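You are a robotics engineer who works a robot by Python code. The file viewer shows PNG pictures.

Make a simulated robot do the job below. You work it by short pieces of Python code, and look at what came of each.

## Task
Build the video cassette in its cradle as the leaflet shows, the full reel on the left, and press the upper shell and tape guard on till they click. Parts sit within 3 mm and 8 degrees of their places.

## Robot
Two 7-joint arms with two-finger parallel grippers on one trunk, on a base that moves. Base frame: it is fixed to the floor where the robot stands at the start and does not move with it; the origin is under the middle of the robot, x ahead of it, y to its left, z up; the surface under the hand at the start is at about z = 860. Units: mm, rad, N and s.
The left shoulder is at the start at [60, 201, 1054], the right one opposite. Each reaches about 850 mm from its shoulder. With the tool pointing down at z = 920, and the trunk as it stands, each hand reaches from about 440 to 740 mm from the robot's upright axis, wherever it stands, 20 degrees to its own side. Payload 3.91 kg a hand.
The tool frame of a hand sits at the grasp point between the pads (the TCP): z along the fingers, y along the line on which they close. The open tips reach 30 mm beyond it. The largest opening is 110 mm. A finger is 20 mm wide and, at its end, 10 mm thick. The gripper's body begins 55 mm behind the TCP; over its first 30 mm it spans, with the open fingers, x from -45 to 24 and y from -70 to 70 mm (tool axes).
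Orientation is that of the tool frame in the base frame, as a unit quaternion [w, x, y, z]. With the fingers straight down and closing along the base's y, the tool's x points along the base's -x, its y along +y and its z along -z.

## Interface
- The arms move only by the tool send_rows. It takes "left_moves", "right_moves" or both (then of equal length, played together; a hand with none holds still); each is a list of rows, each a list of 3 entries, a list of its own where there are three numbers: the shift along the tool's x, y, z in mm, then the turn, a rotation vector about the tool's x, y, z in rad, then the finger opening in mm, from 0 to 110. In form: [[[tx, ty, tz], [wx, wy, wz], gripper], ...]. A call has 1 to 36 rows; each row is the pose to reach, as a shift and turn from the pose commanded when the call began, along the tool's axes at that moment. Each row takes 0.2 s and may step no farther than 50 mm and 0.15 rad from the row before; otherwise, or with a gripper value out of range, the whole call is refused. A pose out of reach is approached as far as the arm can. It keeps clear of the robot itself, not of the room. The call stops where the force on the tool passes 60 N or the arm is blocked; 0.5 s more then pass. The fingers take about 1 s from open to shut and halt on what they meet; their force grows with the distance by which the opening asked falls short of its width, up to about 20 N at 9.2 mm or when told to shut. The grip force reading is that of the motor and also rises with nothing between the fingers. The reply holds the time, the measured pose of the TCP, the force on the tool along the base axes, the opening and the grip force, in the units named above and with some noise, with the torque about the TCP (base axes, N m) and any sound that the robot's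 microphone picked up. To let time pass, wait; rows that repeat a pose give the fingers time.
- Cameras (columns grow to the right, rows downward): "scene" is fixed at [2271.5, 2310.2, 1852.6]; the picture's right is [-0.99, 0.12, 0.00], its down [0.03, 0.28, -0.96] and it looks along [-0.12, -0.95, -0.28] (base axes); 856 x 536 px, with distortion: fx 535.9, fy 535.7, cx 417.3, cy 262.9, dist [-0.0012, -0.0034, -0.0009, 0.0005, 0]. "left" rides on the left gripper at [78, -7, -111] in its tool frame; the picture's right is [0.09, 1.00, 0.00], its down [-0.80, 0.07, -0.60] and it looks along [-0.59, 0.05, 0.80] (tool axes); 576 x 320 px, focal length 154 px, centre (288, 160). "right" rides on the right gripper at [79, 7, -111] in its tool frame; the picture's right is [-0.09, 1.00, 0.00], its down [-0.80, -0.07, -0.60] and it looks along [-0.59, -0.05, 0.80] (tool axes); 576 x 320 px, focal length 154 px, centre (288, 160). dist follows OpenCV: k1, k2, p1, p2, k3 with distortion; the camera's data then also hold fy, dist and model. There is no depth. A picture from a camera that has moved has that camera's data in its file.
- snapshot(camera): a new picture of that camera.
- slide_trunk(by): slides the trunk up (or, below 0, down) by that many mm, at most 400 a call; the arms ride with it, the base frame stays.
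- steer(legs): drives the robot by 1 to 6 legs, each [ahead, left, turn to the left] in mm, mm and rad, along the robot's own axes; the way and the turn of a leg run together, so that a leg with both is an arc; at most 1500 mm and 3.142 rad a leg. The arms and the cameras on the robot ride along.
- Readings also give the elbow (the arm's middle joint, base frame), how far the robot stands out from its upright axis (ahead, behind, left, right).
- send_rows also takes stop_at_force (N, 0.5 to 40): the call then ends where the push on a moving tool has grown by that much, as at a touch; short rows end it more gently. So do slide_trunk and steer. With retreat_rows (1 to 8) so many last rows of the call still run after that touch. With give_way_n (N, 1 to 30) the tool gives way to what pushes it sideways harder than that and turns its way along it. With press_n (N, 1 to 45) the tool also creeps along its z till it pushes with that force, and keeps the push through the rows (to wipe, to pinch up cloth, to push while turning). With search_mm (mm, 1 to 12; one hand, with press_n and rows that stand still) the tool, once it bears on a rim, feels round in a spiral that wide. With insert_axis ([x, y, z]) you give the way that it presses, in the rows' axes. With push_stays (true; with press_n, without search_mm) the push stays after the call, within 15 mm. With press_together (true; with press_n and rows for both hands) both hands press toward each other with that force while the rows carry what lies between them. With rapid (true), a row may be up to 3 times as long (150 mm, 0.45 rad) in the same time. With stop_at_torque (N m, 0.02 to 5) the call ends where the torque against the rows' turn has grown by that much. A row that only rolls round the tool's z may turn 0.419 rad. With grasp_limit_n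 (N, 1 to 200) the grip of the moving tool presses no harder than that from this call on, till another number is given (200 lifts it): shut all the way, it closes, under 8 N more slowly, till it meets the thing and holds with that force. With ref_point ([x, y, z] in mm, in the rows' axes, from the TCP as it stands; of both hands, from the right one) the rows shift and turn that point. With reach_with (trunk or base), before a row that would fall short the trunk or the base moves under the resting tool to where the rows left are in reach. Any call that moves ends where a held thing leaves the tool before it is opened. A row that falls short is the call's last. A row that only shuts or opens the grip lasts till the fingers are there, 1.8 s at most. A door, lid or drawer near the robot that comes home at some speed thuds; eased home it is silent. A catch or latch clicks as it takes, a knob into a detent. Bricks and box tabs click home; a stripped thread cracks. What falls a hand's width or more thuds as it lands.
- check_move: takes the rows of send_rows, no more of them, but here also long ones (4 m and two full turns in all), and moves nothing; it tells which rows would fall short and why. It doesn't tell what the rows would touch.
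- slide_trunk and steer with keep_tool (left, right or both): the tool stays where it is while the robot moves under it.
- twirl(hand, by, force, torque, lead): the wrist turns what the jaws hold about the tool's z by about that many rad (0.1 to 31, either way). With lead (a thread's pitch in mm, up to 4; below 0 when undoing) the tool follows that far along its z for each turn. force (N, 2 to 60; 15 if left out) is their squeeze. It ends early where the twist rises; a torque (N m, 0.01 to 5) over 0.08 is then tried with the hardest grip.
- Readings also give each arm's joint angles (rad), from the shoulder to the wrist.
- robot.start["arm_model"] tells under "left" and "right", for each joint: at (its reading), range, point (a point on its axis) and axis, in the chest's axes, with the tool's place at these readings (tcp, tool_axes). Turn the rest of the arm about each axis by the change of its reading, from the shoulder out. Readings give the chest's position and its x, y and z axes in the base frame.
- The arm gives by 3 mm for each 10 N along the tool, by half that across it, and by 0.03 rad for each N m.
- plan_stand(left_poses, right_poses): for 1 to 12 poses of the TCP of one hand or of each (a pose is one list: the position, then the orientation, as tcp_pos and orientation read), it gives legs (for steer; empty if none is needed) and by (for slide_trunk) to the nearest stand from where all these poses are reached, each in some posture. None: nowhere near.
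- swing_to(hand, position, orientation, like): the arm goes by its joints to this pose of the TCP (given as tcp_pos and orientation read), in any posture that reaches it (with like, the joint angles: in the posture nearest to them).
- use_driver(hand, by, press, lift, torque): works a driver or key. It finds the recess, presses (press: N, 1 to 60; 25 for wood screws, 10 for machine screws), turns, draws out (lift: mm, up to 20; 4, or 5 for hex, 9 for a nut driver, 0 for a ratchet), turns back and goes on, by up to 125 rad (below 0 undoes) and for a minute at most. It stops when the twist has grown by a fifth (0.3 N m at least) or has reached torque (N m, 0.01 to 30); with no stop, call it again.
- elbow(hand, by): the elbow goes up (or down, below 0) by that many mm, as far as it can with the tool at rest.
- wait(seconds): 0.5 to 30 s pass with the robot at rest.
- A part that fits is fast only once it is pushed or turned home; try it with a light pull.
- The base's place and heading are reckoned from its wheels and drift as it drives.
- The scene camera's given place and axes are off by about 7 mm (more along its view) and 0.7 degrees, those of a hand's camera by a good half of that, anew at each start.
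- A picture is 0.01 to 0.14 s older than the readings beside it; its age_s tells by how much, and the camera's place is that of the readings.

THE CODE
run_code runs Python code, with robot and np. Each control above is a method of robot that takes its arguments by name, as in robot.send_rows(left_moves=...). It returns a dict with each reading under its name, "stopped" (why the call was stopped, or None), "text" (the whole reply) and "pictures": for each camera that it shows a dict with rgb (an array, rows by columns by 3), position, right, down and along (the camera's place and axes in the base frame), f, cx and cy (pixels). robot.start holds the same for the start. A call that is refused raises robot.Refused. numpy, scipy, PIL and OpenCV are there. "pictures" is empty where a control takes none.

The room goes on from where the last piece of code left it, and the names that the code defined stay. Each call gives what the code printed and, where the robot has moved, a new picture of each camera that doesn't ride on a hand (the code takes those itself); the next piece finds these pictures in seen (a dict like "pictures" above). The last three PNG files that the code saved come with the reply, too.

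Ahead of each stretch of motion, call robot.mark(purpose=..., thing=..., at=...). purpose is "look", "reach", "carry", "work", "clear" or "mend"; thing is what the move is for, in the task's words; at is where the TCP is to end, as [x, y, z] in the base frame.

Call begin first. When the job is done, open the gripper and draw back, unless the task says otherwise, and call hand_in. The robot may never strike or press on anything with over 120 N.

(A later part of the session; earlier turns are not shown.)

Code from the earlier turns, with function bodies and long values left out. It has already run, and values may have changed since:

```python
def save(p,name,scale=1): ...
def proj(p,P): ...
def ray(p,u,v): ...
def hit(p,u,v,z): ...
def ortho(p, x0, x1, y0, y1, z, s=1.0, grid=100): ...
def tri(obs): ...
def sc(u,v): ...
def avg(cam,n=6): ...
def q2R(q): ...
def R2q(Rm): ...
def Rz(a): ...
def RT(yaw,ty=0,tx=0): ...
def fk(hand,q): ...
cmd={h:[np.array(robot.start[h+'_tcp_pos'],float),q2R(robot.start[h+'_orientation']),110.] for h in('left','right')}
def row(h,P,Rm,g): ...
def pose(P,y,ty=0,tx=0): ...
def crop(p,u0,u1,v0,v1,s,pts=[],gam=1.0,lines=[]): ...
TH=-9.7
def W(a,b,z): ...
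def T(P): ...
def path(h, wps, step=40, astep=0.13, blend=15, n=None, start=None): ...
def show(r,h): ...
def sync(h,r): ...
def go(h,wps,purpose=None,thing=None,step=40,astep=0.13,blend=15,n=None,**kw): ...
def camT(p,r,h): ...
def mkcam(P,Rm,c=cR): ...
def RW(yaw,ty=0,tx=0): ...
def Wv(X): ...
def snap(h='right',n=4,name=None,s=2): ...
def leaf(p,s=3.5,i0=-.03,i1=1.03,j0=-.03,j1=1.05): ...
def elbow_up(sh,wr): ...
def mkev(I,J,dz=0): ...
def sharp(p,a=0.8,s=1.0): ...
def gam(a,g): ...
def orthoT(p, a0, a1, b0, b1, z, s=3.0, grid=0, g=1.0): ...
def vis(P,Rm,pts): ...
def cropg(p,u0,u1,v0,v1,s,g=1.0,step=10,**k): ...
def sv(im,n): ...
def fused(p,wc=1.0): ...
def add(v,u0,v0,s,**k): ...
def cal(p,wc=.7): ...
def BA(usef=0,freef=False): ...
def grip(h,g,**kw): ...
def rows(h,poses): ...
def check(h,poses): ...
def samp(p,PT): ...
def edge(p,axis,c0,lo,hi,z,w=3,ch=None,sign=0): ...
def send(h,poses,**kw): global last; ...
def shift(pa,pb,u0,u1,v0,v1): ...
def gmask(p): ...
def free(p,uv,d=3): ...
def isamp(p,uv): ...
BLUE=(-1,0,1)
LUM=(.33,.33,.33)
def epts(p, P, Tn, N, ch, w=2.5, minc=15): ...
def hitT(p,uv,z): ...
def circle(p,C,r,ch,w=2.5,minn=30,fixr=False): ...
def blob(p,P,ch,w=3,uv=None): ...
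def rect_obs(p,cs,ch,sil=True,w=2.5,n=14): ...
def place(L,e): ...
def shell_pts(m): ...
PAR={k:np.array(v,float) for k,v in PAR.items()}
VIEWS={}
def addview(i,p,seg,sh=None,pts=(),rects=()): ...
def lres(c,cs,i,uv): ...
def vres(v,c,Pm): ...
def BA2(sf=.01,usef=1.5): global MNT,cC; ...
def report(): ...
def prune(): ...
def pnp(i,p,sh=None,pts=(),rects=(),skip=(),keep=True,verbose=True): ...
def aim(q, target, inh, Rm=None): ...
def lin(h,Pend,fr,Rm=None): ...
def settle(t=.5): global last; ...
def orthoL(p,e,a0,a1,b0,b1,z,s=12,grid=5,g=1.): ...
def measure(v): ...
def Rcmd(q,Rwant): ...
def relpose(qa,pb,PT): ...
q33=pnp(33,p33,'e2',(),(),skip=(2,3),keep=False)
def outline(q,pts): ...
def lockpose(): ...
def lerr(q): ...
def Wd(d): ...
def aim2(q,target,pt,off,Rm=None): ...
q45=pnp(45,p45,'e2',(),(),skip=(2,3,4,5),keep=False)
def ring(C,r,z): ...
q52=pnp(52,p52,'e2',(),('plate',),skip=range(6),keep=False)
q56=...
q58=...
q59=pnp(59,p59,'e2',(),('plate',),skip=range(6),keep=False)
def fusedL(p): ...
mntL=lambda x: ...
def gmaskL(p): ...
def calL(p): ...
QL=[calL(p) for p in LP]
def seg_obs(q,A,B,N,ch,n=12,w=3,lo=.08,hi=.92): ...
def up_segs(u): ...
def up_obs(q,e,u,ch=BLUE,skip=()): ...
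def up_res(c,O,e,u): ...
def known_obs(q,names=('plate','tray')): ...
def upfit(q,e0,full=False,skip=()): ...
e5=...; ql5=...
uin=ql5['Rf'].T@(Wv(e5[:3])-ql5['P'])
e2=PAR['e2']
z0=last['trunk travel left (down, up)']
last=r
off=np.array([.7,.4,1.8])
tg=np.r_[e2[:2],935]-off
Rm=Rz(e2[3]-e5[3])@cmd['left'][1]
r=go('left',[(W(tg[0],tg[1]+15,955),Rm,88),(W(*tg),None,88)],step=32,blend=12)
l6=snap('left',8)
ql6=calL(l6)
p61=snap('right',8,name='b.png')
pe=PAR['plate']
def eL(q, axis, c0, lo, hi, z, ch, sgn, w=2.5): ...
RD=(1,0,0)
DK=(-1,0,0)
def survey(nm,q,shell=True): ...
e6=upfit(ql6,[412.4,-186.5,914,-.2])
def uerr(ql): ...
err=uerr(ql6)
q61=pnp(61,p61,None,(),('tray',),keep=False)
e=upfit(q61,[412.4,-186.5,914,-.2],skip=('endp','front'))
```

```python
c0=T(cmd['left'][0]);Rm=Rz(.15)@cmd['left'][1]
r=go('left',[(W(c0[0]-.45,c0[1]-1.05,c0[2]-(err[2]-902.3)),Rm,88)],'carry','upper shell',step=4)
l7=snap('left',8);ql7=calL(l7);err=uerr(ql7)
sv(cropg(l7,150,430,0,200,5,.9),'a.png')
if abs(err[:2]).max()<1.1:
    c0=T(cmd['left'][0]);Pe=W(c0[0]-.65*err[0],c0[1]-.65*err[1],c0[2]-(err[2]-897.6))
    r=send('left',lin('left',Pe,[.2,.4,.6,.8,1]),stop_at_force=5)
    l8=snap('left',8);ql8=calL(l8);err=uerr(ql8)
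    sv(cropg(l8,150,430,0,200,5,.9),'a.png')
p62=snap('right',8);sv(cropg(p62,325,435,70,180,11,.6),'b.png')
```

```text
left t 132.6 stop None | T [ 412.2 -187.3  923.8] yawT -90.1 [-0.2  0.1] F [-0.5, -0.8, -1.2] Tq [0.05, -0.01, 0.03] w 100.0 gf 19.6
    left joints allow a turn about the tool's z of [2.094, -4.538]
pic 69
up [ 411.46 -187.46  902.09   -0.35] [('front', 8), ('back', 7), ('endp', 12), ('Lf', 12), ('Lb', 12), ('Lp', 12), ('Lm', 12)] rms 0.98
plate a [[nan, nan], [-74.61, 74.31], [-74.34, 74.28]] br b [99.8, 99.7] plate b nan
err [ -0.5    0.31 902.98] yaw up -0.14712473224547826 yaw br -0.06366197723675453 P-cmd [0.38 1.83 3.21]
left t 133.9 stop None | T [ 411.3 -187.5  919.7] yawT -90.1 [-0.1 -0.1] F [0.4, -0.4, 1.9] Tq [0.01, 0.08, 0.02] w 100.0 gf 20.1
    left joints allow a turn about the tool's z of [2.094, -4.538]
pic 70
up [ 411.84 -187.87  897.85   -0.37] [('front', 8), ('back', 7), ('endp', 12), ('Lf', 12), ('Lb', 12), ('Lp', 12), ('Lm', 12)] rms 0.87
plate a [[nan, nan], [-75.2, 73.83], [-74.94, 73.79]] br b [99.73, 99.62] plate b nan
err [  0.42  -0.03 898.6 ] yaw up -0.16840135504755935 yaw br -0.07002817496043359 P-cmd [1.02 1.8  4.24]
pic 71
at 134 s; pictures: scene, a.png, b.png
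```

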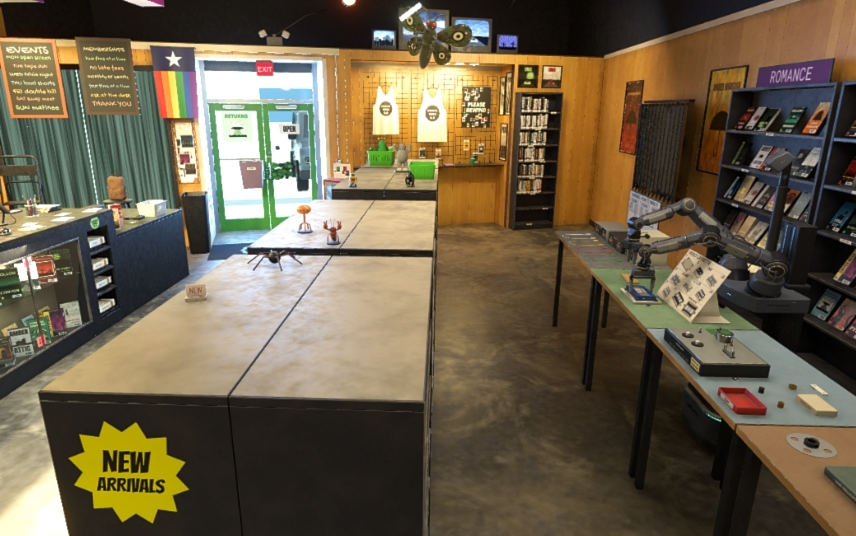

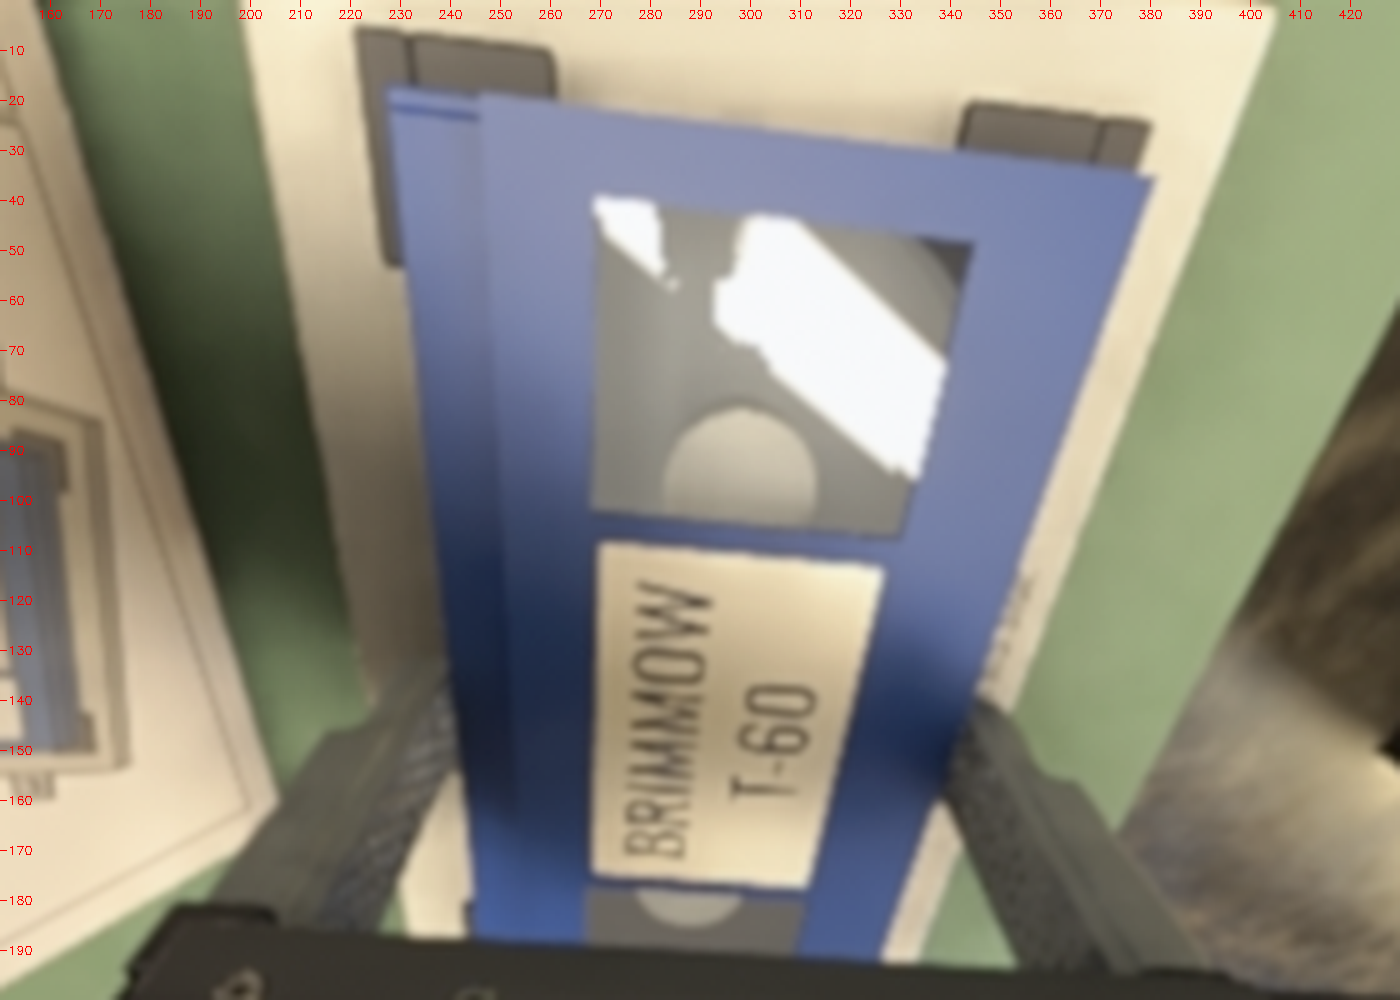

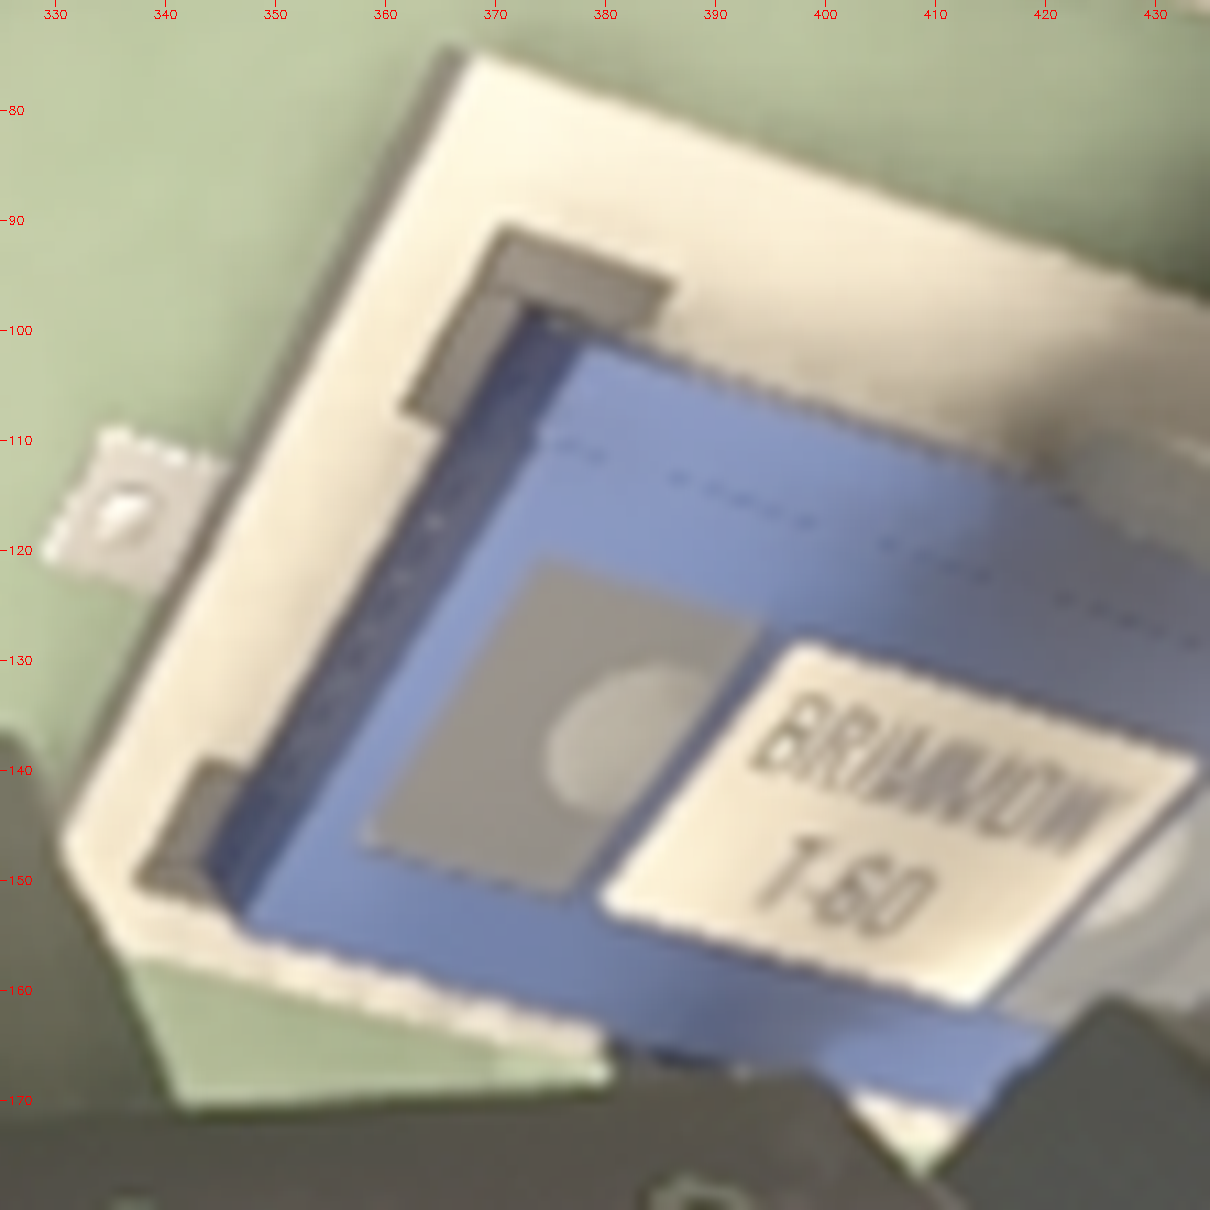

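```python
Pseat=cmd['left'][0].copy();Pe=Pseat+[0,0,-6]
robot.mark(purpose='work',thing='upper shell',at=Pe.tolist())
r=send('left',lin('left',Pe,[.25,.5,.75,1]),stop_at_force=28)
print(r['text'])
l9=snap('left',8);ql9=calL(l9);err=uerr(ql9);print(shift(l8,l9,262,335,102,182))
```

```text
left t 135.0 stop None | T [ 411.  -187.6  918.4] yawT -90.1 [ 0.2 -0.3] F [0.0, 1.5, 14.6] Tq [0.05, 0.36, -0.06] w 100.0 gf 20.1
    left joints allow a turn about the tool's z of [2.094, -4.538]
    heard snap
t: 135.0
left_tcp_pos: [700.8, -310.1, 918.4]
left_orientation: [0.001, 0.765, 0.644, -0.003]
left_contact_force: [0.0, 1.5, 14.6]
left_wrist_torque: [0.05, 0.36, -0.06]
left_gripper_width: 100.0
left_gripper_force: 20.1
left_joint angles: [-0.339, 1.285, -0.012, 0.81, -0.34, 1.187, -1.08]
left_elbow: [472.8, -129.9, 1242.7]
right_tcp_pos: [653.2, -527.1, 1025.8]
right_orientation: [0.003, -0.09, 0.996, 0.001]
right_contact_force: [0.0, 0.5, 0.0]
right_wrist_torque: [0.0, -0.01, -0.05]
right_gripper_width: 39.8
right_gripper_force: 0.0
right_joint angles: [0.028, 0.862, 0.117, 1.049, -0.456, 1.278, -0.168]
right_elbow: [351.0, -531.9, 1319.5]
left joints allow a turn about the tool's z of: [2.094, -4.538]
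trunk travel left (down, up): [-559.0, 31.0]
robot x, y, heading: [89.7, -197.2, -0.174]
stands out: [689.0, 287.0, 291.0, 353.0]
chest position: [91.7, -199.3, 1116.0]
chest axes: [[0.9845, -0.1756, -0.002], [0.1756, 0.9845, 0.0006], [0.0018, -0.0009, 1.0]]
heard: snap
pic 72
up [ 411.01 -188.35  896.36   -0.29] [('front', 8), ('back', 7), ('endp', 12), ('Lf', 12), ('Lb', 12), ('Lp', 12), ('Lm', 12)] rms 0.85
plate a [[nan, nan], [-75.65, 73.28], [-75.38, 73.42]] br b [nan, 99.48] plate b nan
err [  0.05  -0.31 897.12] yaw up -0.09300549069714001 yaw br nan P-cmd [0.76 1.57 8.79]
(array([0.02, 0.02]), 0.999)
at 135 s; pictures: scene
```

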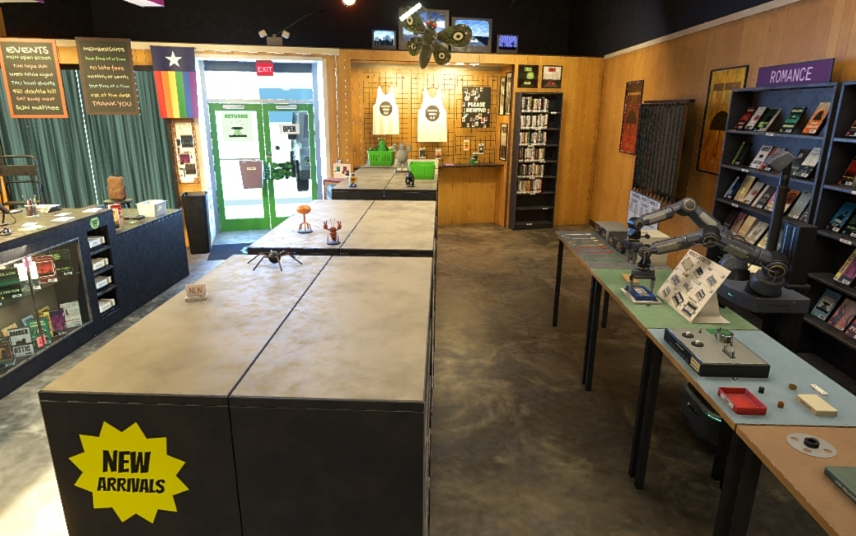

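```python
p63=snap('right',12)
Pp=cmd['left'][0].copy();Pe=Pp+[0,0,7.9]
robot.mark(purpose='work',thing='upper shell',at=Pe.tolist())
r=send('left',lin('left',Pe,[.35,.7,1]))
l10=snap('left',8);ql10=calL(l10);err=uerr(ql10);p64=snap('right',12)
print('hub in window',shift(l9,l10,276,322,76,100),'bracket',shift(l9,l10,215,268,1,14))
print('R hub',shift(p63,p64,371,386,128,147),'label',shift(p63,p64,385,430,126,160),'plate corner',shift(p63,p64,355,385,68,88),'lower edge',shift(p63,p64,350,361,112,128))
for q in(ql9,ql10): print(circle(q,T(q['P']+q['Rf']@(uin+[45,1.7,5])),13.2,LUM,minn=20),T(q['P']))
sv(np.hstack([cropg(p63,335,400,85,162,12,.6),cropg(p64,335,400,85,162,12,.6)]),'a.png')
```

```text
pic 73
left t 135.8 stop None | T [ 411.  -187.6  918.5] yawT -90.1 [ 0.1 -0.2] F [0.5, 0.9, -1.4] Tq [-0.11, 0.09, 0.02] w 100.0 gf 19.8
    left joints allow a turn about the tool's z of [2.094, -4.538]
pic 74
up [ 411.02 -188.29  896.45   -0.31] [('front', 8), ('back', 7), ('endp', 12), ('Lf', 12), ('Lb', 12), ('Lp', 12), ('Lm', 12)] rms 0.87
plate a [[nan, nan], [-75.68, 73.34], [-75.33, 73.47]] br b [nan, 99.48] plate b nan
err [  0.03  -0.26 897.16] yaw up -0.10890645155495052 yaw br nan P-cmd [0.7  1.6  0.91]
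pic 75
hub in window (array([-0.05,  0.02]), 0.999) bracket (array([0.01, 0.02]), 1.0)
R hub (array([ 0.28, -0.14]), 0.991) label (array([ 0.47, -0.09]), 0.997) plate corner (array([ 0.33, -0.27]), 0.999) lower edge (array([-2. ,  3.6]), 0.997)
(array([ 412.80629343, -142.6121622 ,  891.53265558]), np.float64(13.057976467550374), 41) [ 410.90622565 -188.17240367  918.76348424]
(array([ 412.8069129 , -142.51582348,  891.64374062]), np.float64(13.027434357816771), 43) [ 410.87717375 -188.14128039  918.83341241]
at 136 s; pictures: scene, a.png
```

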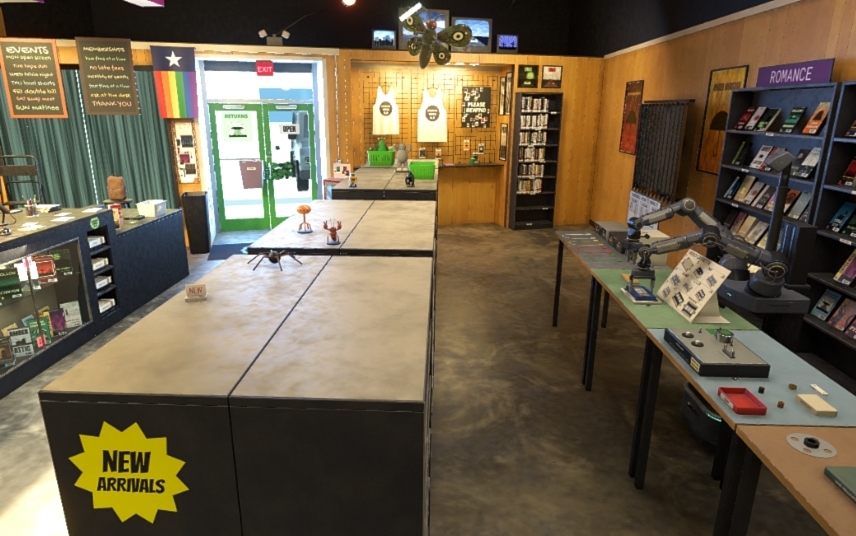

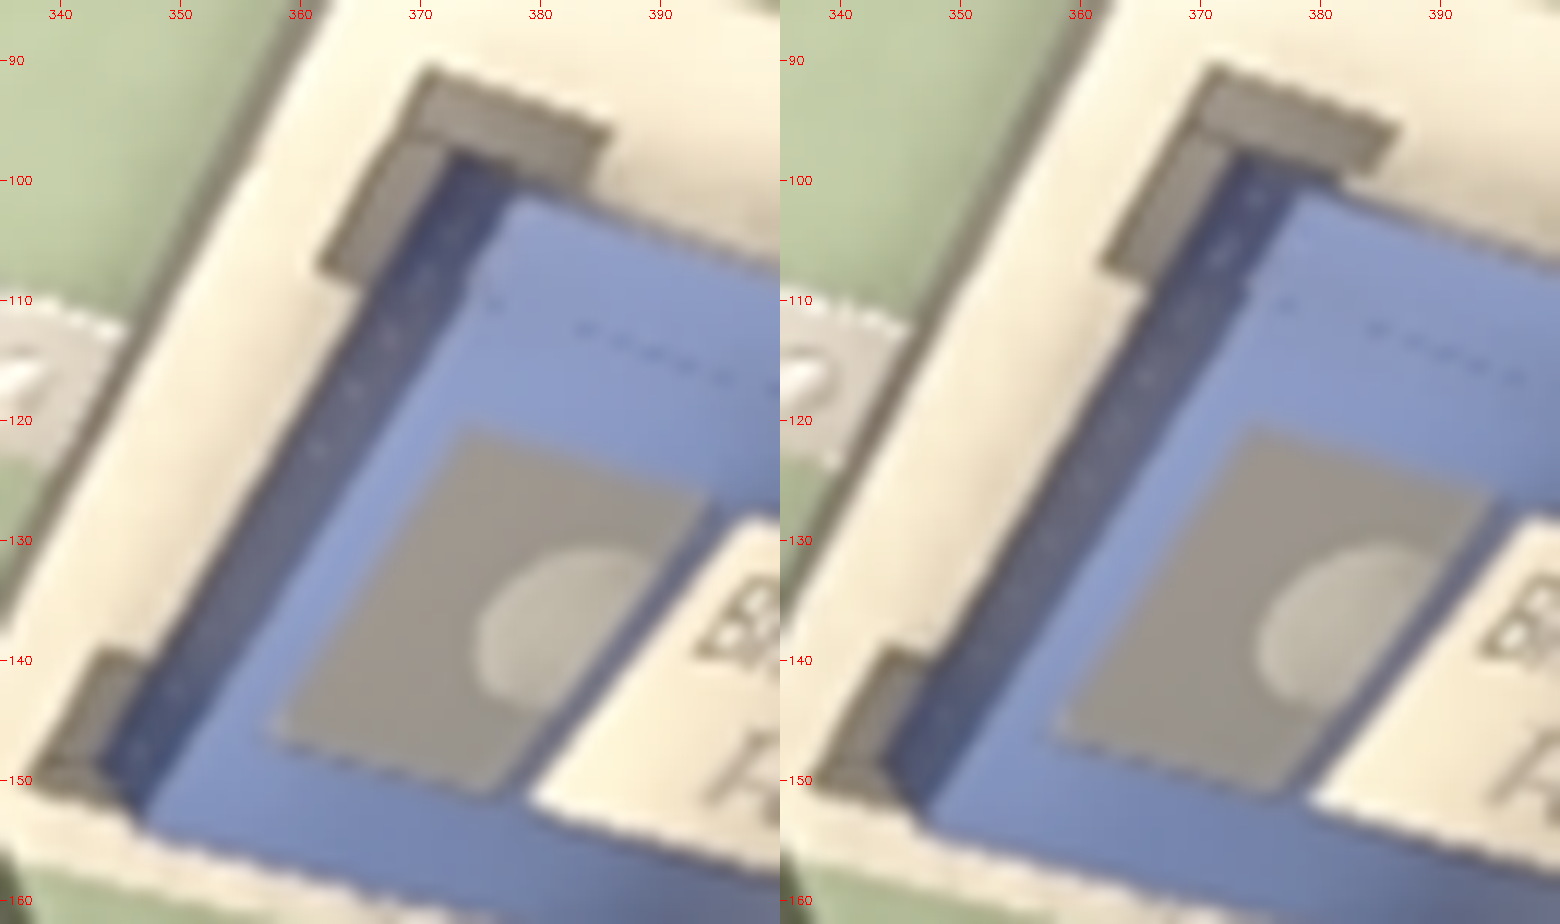

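```python
Pe=cmd['left'][0]+[0,0,2.2]
r=send('left',lin('left',Pe,[.5,1]))
last=robot.wait(seconds=.5);print(last['left_mean force'],last.get('heard'))
l11=snap('left',8);ql11=calL(l11);err=uerr(ql11);p65=snap('right',12)
print('hub in window',shift(l9,l11,276,322,76,100),'bracket',shift(l9,l11,215,268,1,14))
print('R hub',shift(p63,p65,371,386,128,147),'label',shift(p63,p65,385,430,126,160),'plate corner',shift(p63,p65,355,385,68,88))
for q in(ql9,ql11): print(circle(q,T(q['P']+q['Rf']@(uin+[45,1.7,5])),13.2,LUM,minn=20),T(q['P']))
sv(np.hstack([cropg(p63,335,400,85,162,12,.6),cropg(p65,335,400,85,162,12,.6)]),'a.png')
```

```text
left t 136.5 stop None | T [ 411.3 -187.3  921.8] yawT -90.1 [-0.2 -0. ] F [0.1, 0.1, -3.5] Tq [-0.05, 0.0, 0.04] w 100.0 gf 20.1
    left joints allow a turn about the tool's z of [2.094, -4.538]
[-0.38, -0.94, -2.64] None
pic 76
up [ 410.77 -187.84  899.88   -0.35] [('front', 8), ('back', 7), ('endp', 12), ('Lf', 12), ('Lb', 12), ('Lp', 12), ('Lm', 12)] rms 0.90
plate a [[nan, nan], [-76.07, 73.37], [-75.77, 73.47]] br b [99.81, 99.69] plate b nan
err [ -0.03  -0.07 900.15] yaw up -0.15102877811973606 yaw br -0.07639437268411266 P-cmd [0.53 1.7  1.65]
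pic 77
hub in window (array([ 0.39, -0.34]), 0.993) bracket (array([1.18, 0.87]), 0.998)
R hub (array([0.82, 0.53]), 0.99) label (array([1.28, 0.58]), 0.995) plate corner (array([ 0.16, -0.21]), 0.999)
(array([ 412.80629343, -142.6121622 ,  891.53265558]), np.float64(13.057976467550374), 41) [ 410.90622565 -188.17240367  918.76348424]
(array([ 412.52763247, -142.1092199 ,  895.12874531]), np.float64(13.048941908861284), 46) [ 410.51195735 -187.76926486  922.21288231]
at 137 s; pictures: scene, a.png
```

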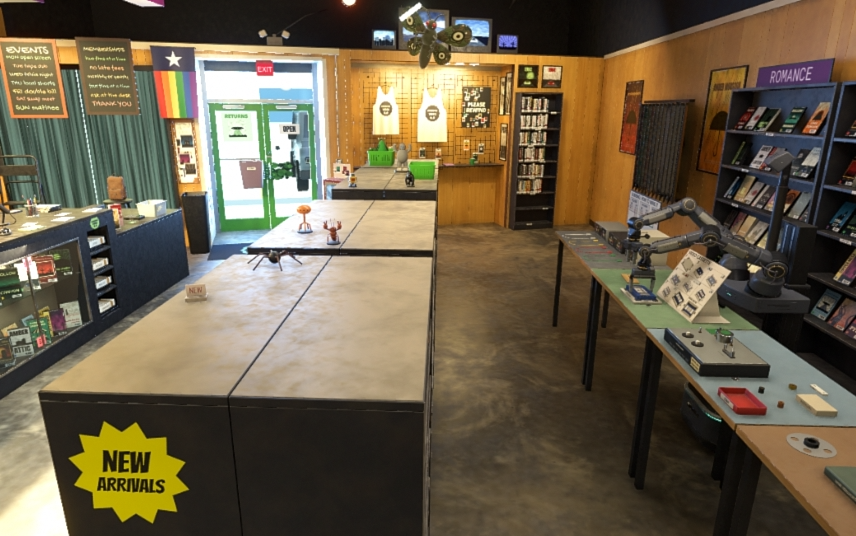

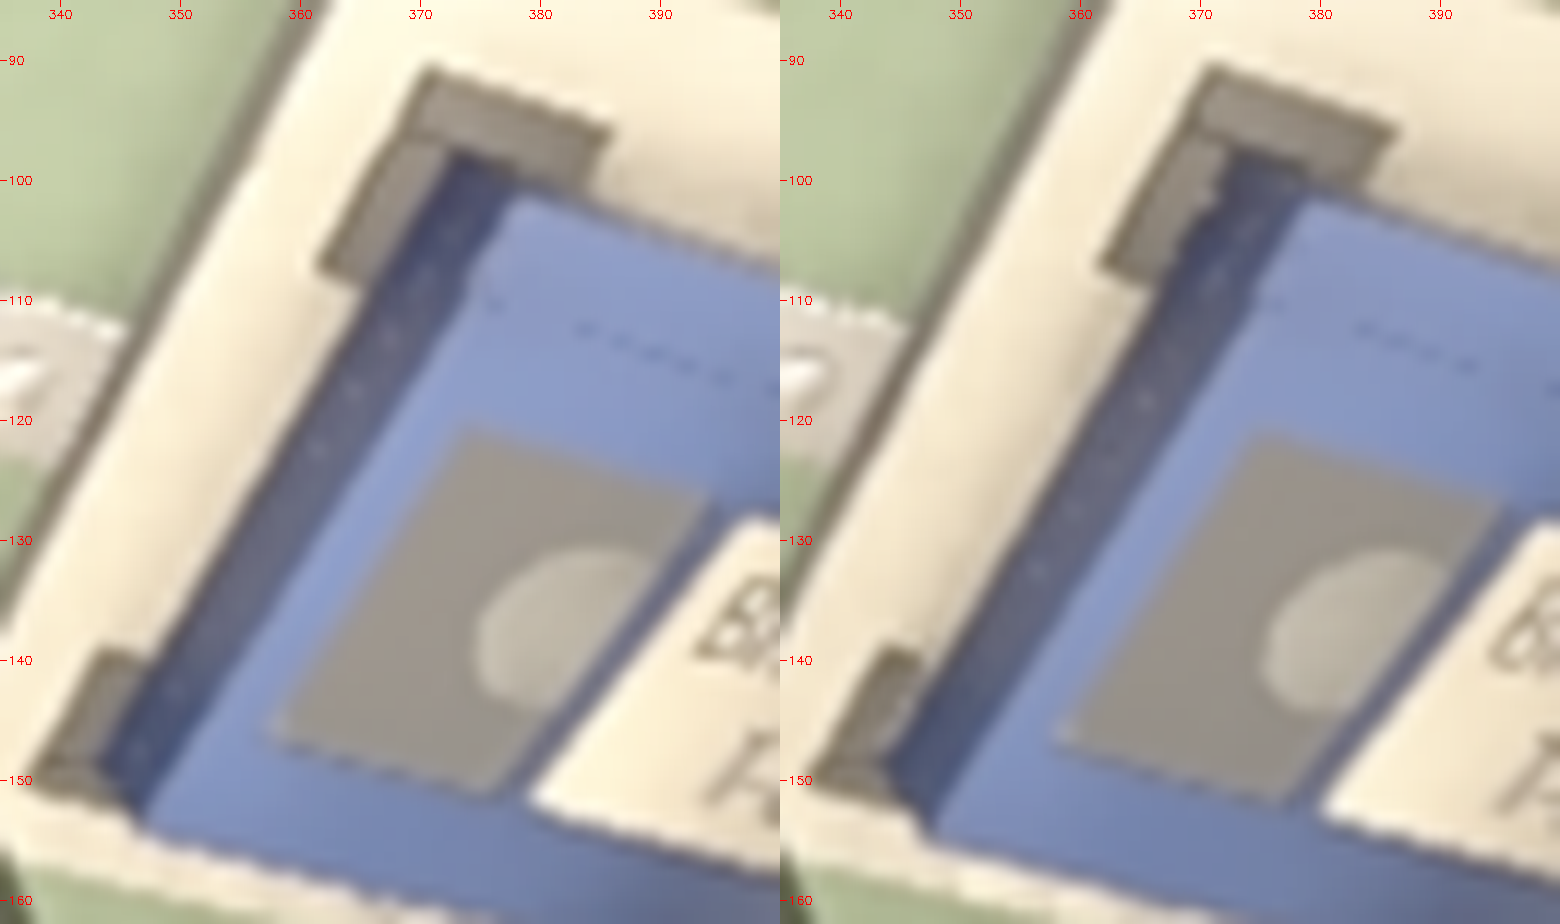

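```python
Pe=cmd['left'][0]+[0,0,-4.9]
robot.mark(purpose='carry',thing='cassette',at=Pe.tolist())
r=send('left',lin('left',Pe,[.35,.7,1]))
l12=snap('left',8);ql12=calL(l12);err=uerr(ql12)
if err[2]<897.9:
    robot.mark(purpose='clear',thing='upper shell',at=W(400,50,1010).tolist())
    r=grip('left',110)
    c0=T(cmd['left'][0])
    r=go('left',[(W(c0[0],c0[1],965),None,110),(W(400,50,1010),RW(-10),110)],blend=15)
    print(T(r['left_elbow']))
    l13=snap('left',8,name='a.png')
sv(np.vstack([orthoT(q,0,80,-240,0,875,6,10,.7) for q in(QL[0],VIEWS['r2']['q'])]),'b.png')
```

```text
left t 137.8 stop None | T [ 411.8 -187.8  918.6] yawT -90.1 [ 0.1 -0.1] F [-0.1, -1.6, 1.4] Tq [0.08, 0.2, -0.03] w 100.0 gf 20.0
    left joints allow a turn about the tool's z of [2.094, -4.538]
pic 78
up [ 411.55 -187.97  897.19   -0.27] [('front', 8), ('back', 7), ('endp', 12), ('Lf', 12), ('Lb', 12), ('Lp', 12), ('Lm', 12)] rms 0.87
plate a [[nan, nan], [-75.36, 73.66], [-75.09, 73.67]] br b [nan, 99.6] plate b nan
err [  0.28  -0.05 897.93] yaw up -0.06573828795453565 yaw br nan P-cmd [0.93 1.81 4.39]
at 138 s; pictures: scene, b.png
```

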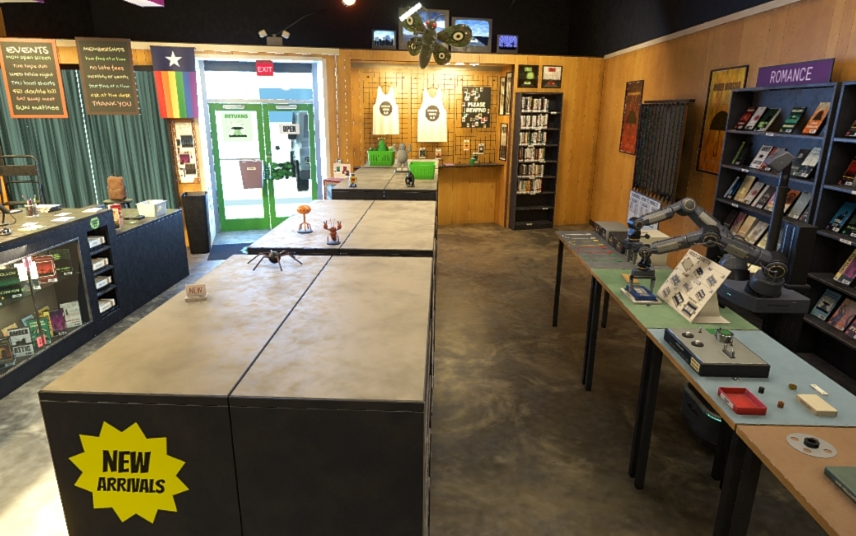

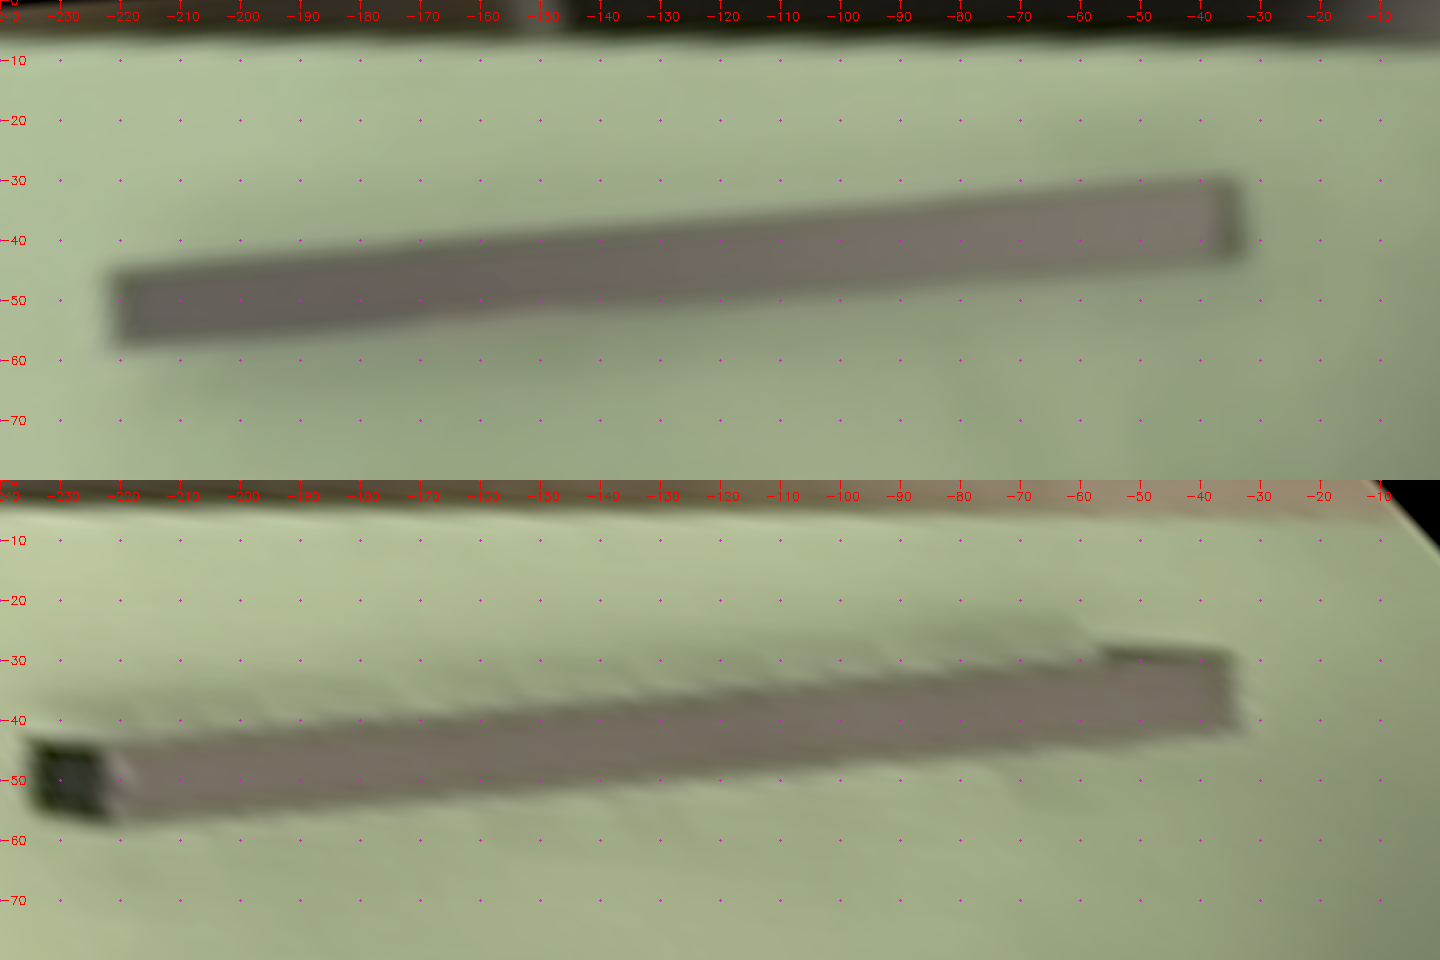

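```python
robot.mark(purpose='clear',thing='upper shell',at=W(400,50,1010).tolist())
r=grip('left',110)
l13=snap('left',8);ql13=calL(l13);err=uerr(ql13);p66=snap('right',12)
print('R hub',shift(p63,p66,371,386,128,147),'label',shift(p63,p66,385,430,126,160),'plate corner',shift(p63,p66,355,385,68,88))
sv(np.hstack([cropg(p63,335,400,85,162,12,.6),cropg(p66,335,400,85,162,12,.6)]),'b.png')
if err[2]<898.2:
    c0=T(cmd['left'][0])
    r=go('left',[(W(c0[0],c0[1],965),None,110),(W(400,50,1010),RW(-10),110)],blend=15)
    print(T(r['left_elbow']))
    l14=snap('left',8,name='a.png')
for z in(901,):
  for y in(95,-85):
    ps_=path('right',[(W(150,-400,1020),RW(y*.7),30),(W(44,-300,1000),RW(y),30),(W(43.5,-128,960),None,30),(W(43.5,-128,z),None,30)])
    print(y,check('right',ps_))
```

```text
left t 138.6 stop None | T [ 412.9 -186.9  916.8] yawT -90.1 [ 0.4 -0. ] F [-0.2, 0.2, -1.1] Tq [0.0, 0.01, -0.01] w 110.1 gf 0.2
    left_mean force [-0.1, -0.17, 1.35]
    right_mean force [0.0, 0.01, -0.15]
    left joints allow a turn about the tool's z of [2.094, -4.538]
pic 79
up [ 411.87 -187.65  897.32   -0.22] [('front', 7), ('back', 8), ('endp', 12), ('Lf', 12), ('Lb', 12), ('Lp', 12), ('Lm', 12)] rms 0.95
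plate a [[nan, 74.41], [-75.45, 74.16], [-75.08, 74.14]] br b [100.02, 99.88] plate b nan
err [  0.38  -0.08 897.51] yaw up -0.019890106813735903 yaw br -0.08912676813146175 P-cmd [1.32 2.37 1.73]
pic 80
R hub (array([ 0.11, -0.2 ]), 0.992) label (array([ 0.33, -0.12]), 0.997) plate corner (array([ 0.16, -0.21]), 0.999)
left t 142.4 stop None | T [ 401.2   51.  1010.8] yawT -10.3 [0.2 0. ] F [-0.2, 0.1, -0.5] Tq [0.02, -0.01, -0.02] w 110.1 gf 0.0
    left joints allow a turn about the tool's z of [3.142, -3.665]
[ 107.05747674   57.09275012 1330.5       ]
pic 81
95 True
-85 True
at 142 s; pictures: scene, b.png, a.png
```

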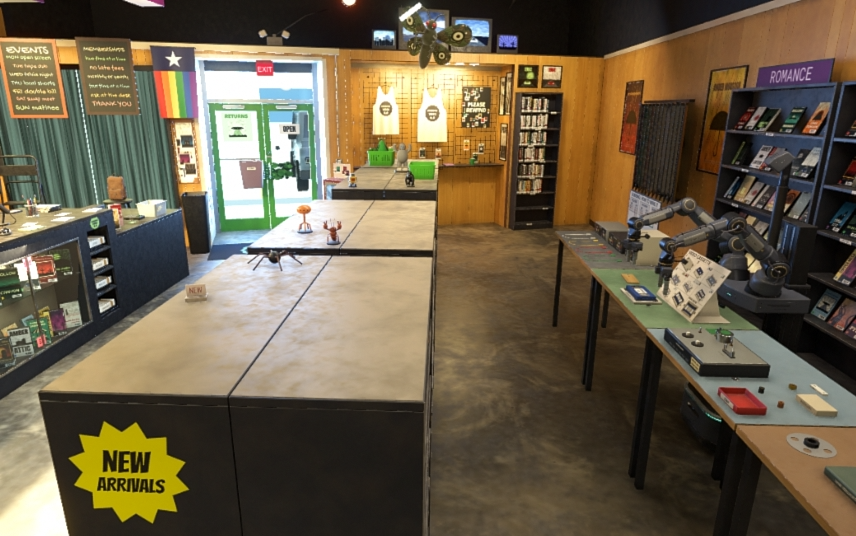

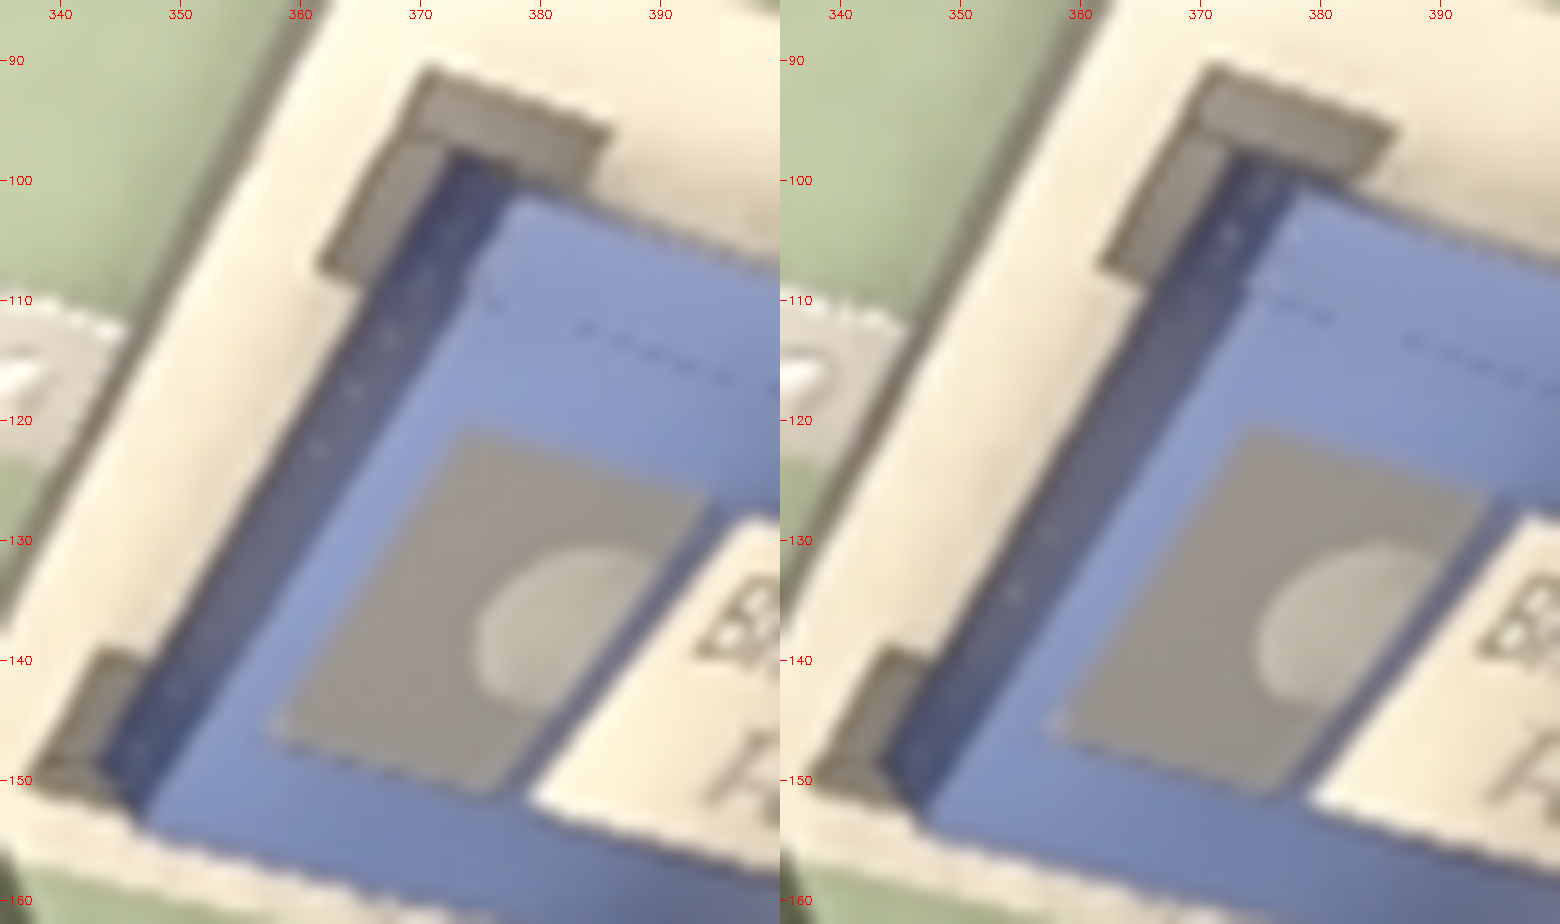

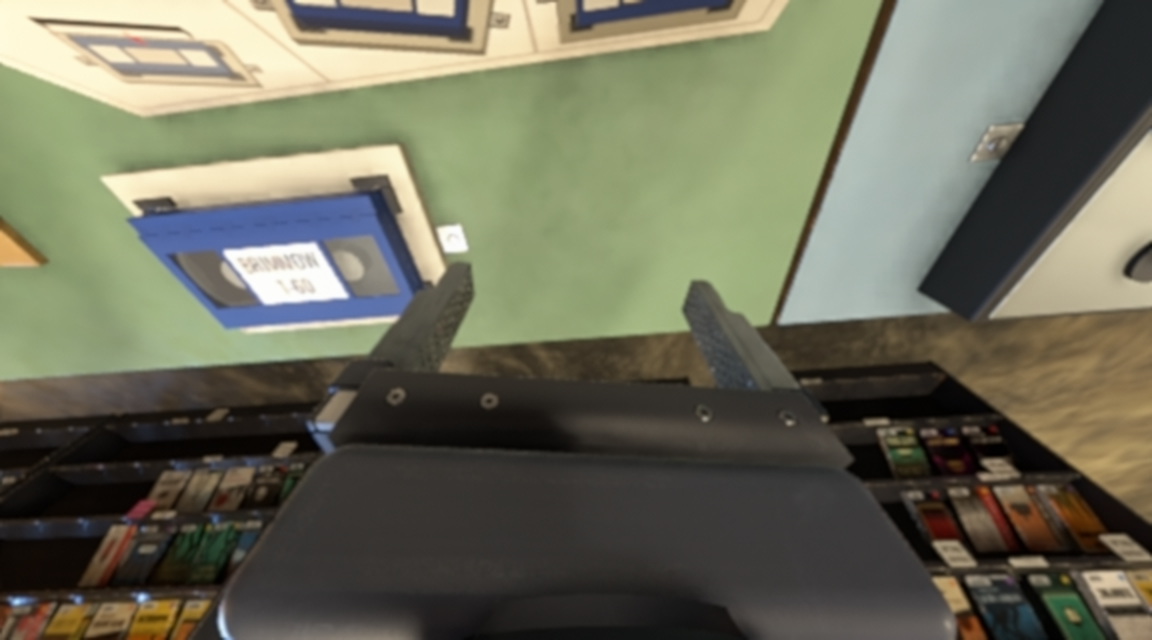

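```python
r=go('right',[(W(90,-385,1000),RW(88),30),(W(46,-230,985),RW(94.5),30)],'reach','tape guard',blend=25)
print(r['right_joint angles'],T(r['right_elbow']),r['chest position'])
g1=snap('right',8,name='a.png')
r=go('right',[(W(43.5,-150,965),None,30),(W(43.3,-128,940),None,30)],'reach','tape guard',blend=15,step=30)
print(r['right_joint angles'],T(r['right_elbow']),r['chest position'])
g2=snap('right',8,name='b.png')
QG=[cal(g1,0),cal(g2,0)]
sv(np.vstack([orthoT(q,10,80,-240,0,875,6,10,.7) for q in QG]),'c.png')
```

```text
right t 145.8 stop None | T [  46.2 -230.2  985. ] yawT 94.3 [ 0.1 -0.1] F [0.7, 0.3, -0.6] Tq [0.05, -0.03, 0.03] w 29.9 gf 0.1
    right joints allow a turn about the tool's z of [4.538, -3.142]
[-0.312, 0.471, 0.457, 2.327, -0.686, 0.768, -0.312] [  -6.56286923 -441.47891673 1415.4       ] [90.2, -197.1, 1114.5]
pic 82
right t 147.7 stop None | T [  44.  -126.1  939.4] yawT 94.3 [0.2 0.2] F [0.0, 0.0, -0.4] Tq [-0.02, 0.01, 0.02] w 29.9 gf 0.0
    right joints allow a turn about the tool's z of [4.363, -3.316]
[-0.579, 0.819, 0.396, 2.112, -0.808, 0.723, -0.016] [  53.63227369 -332.47834439 1377.5       ] [90.4, -196.7, 1114.1]
pic 83
at 148 s; pictures: scene, a.png, b.png, c.png
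```

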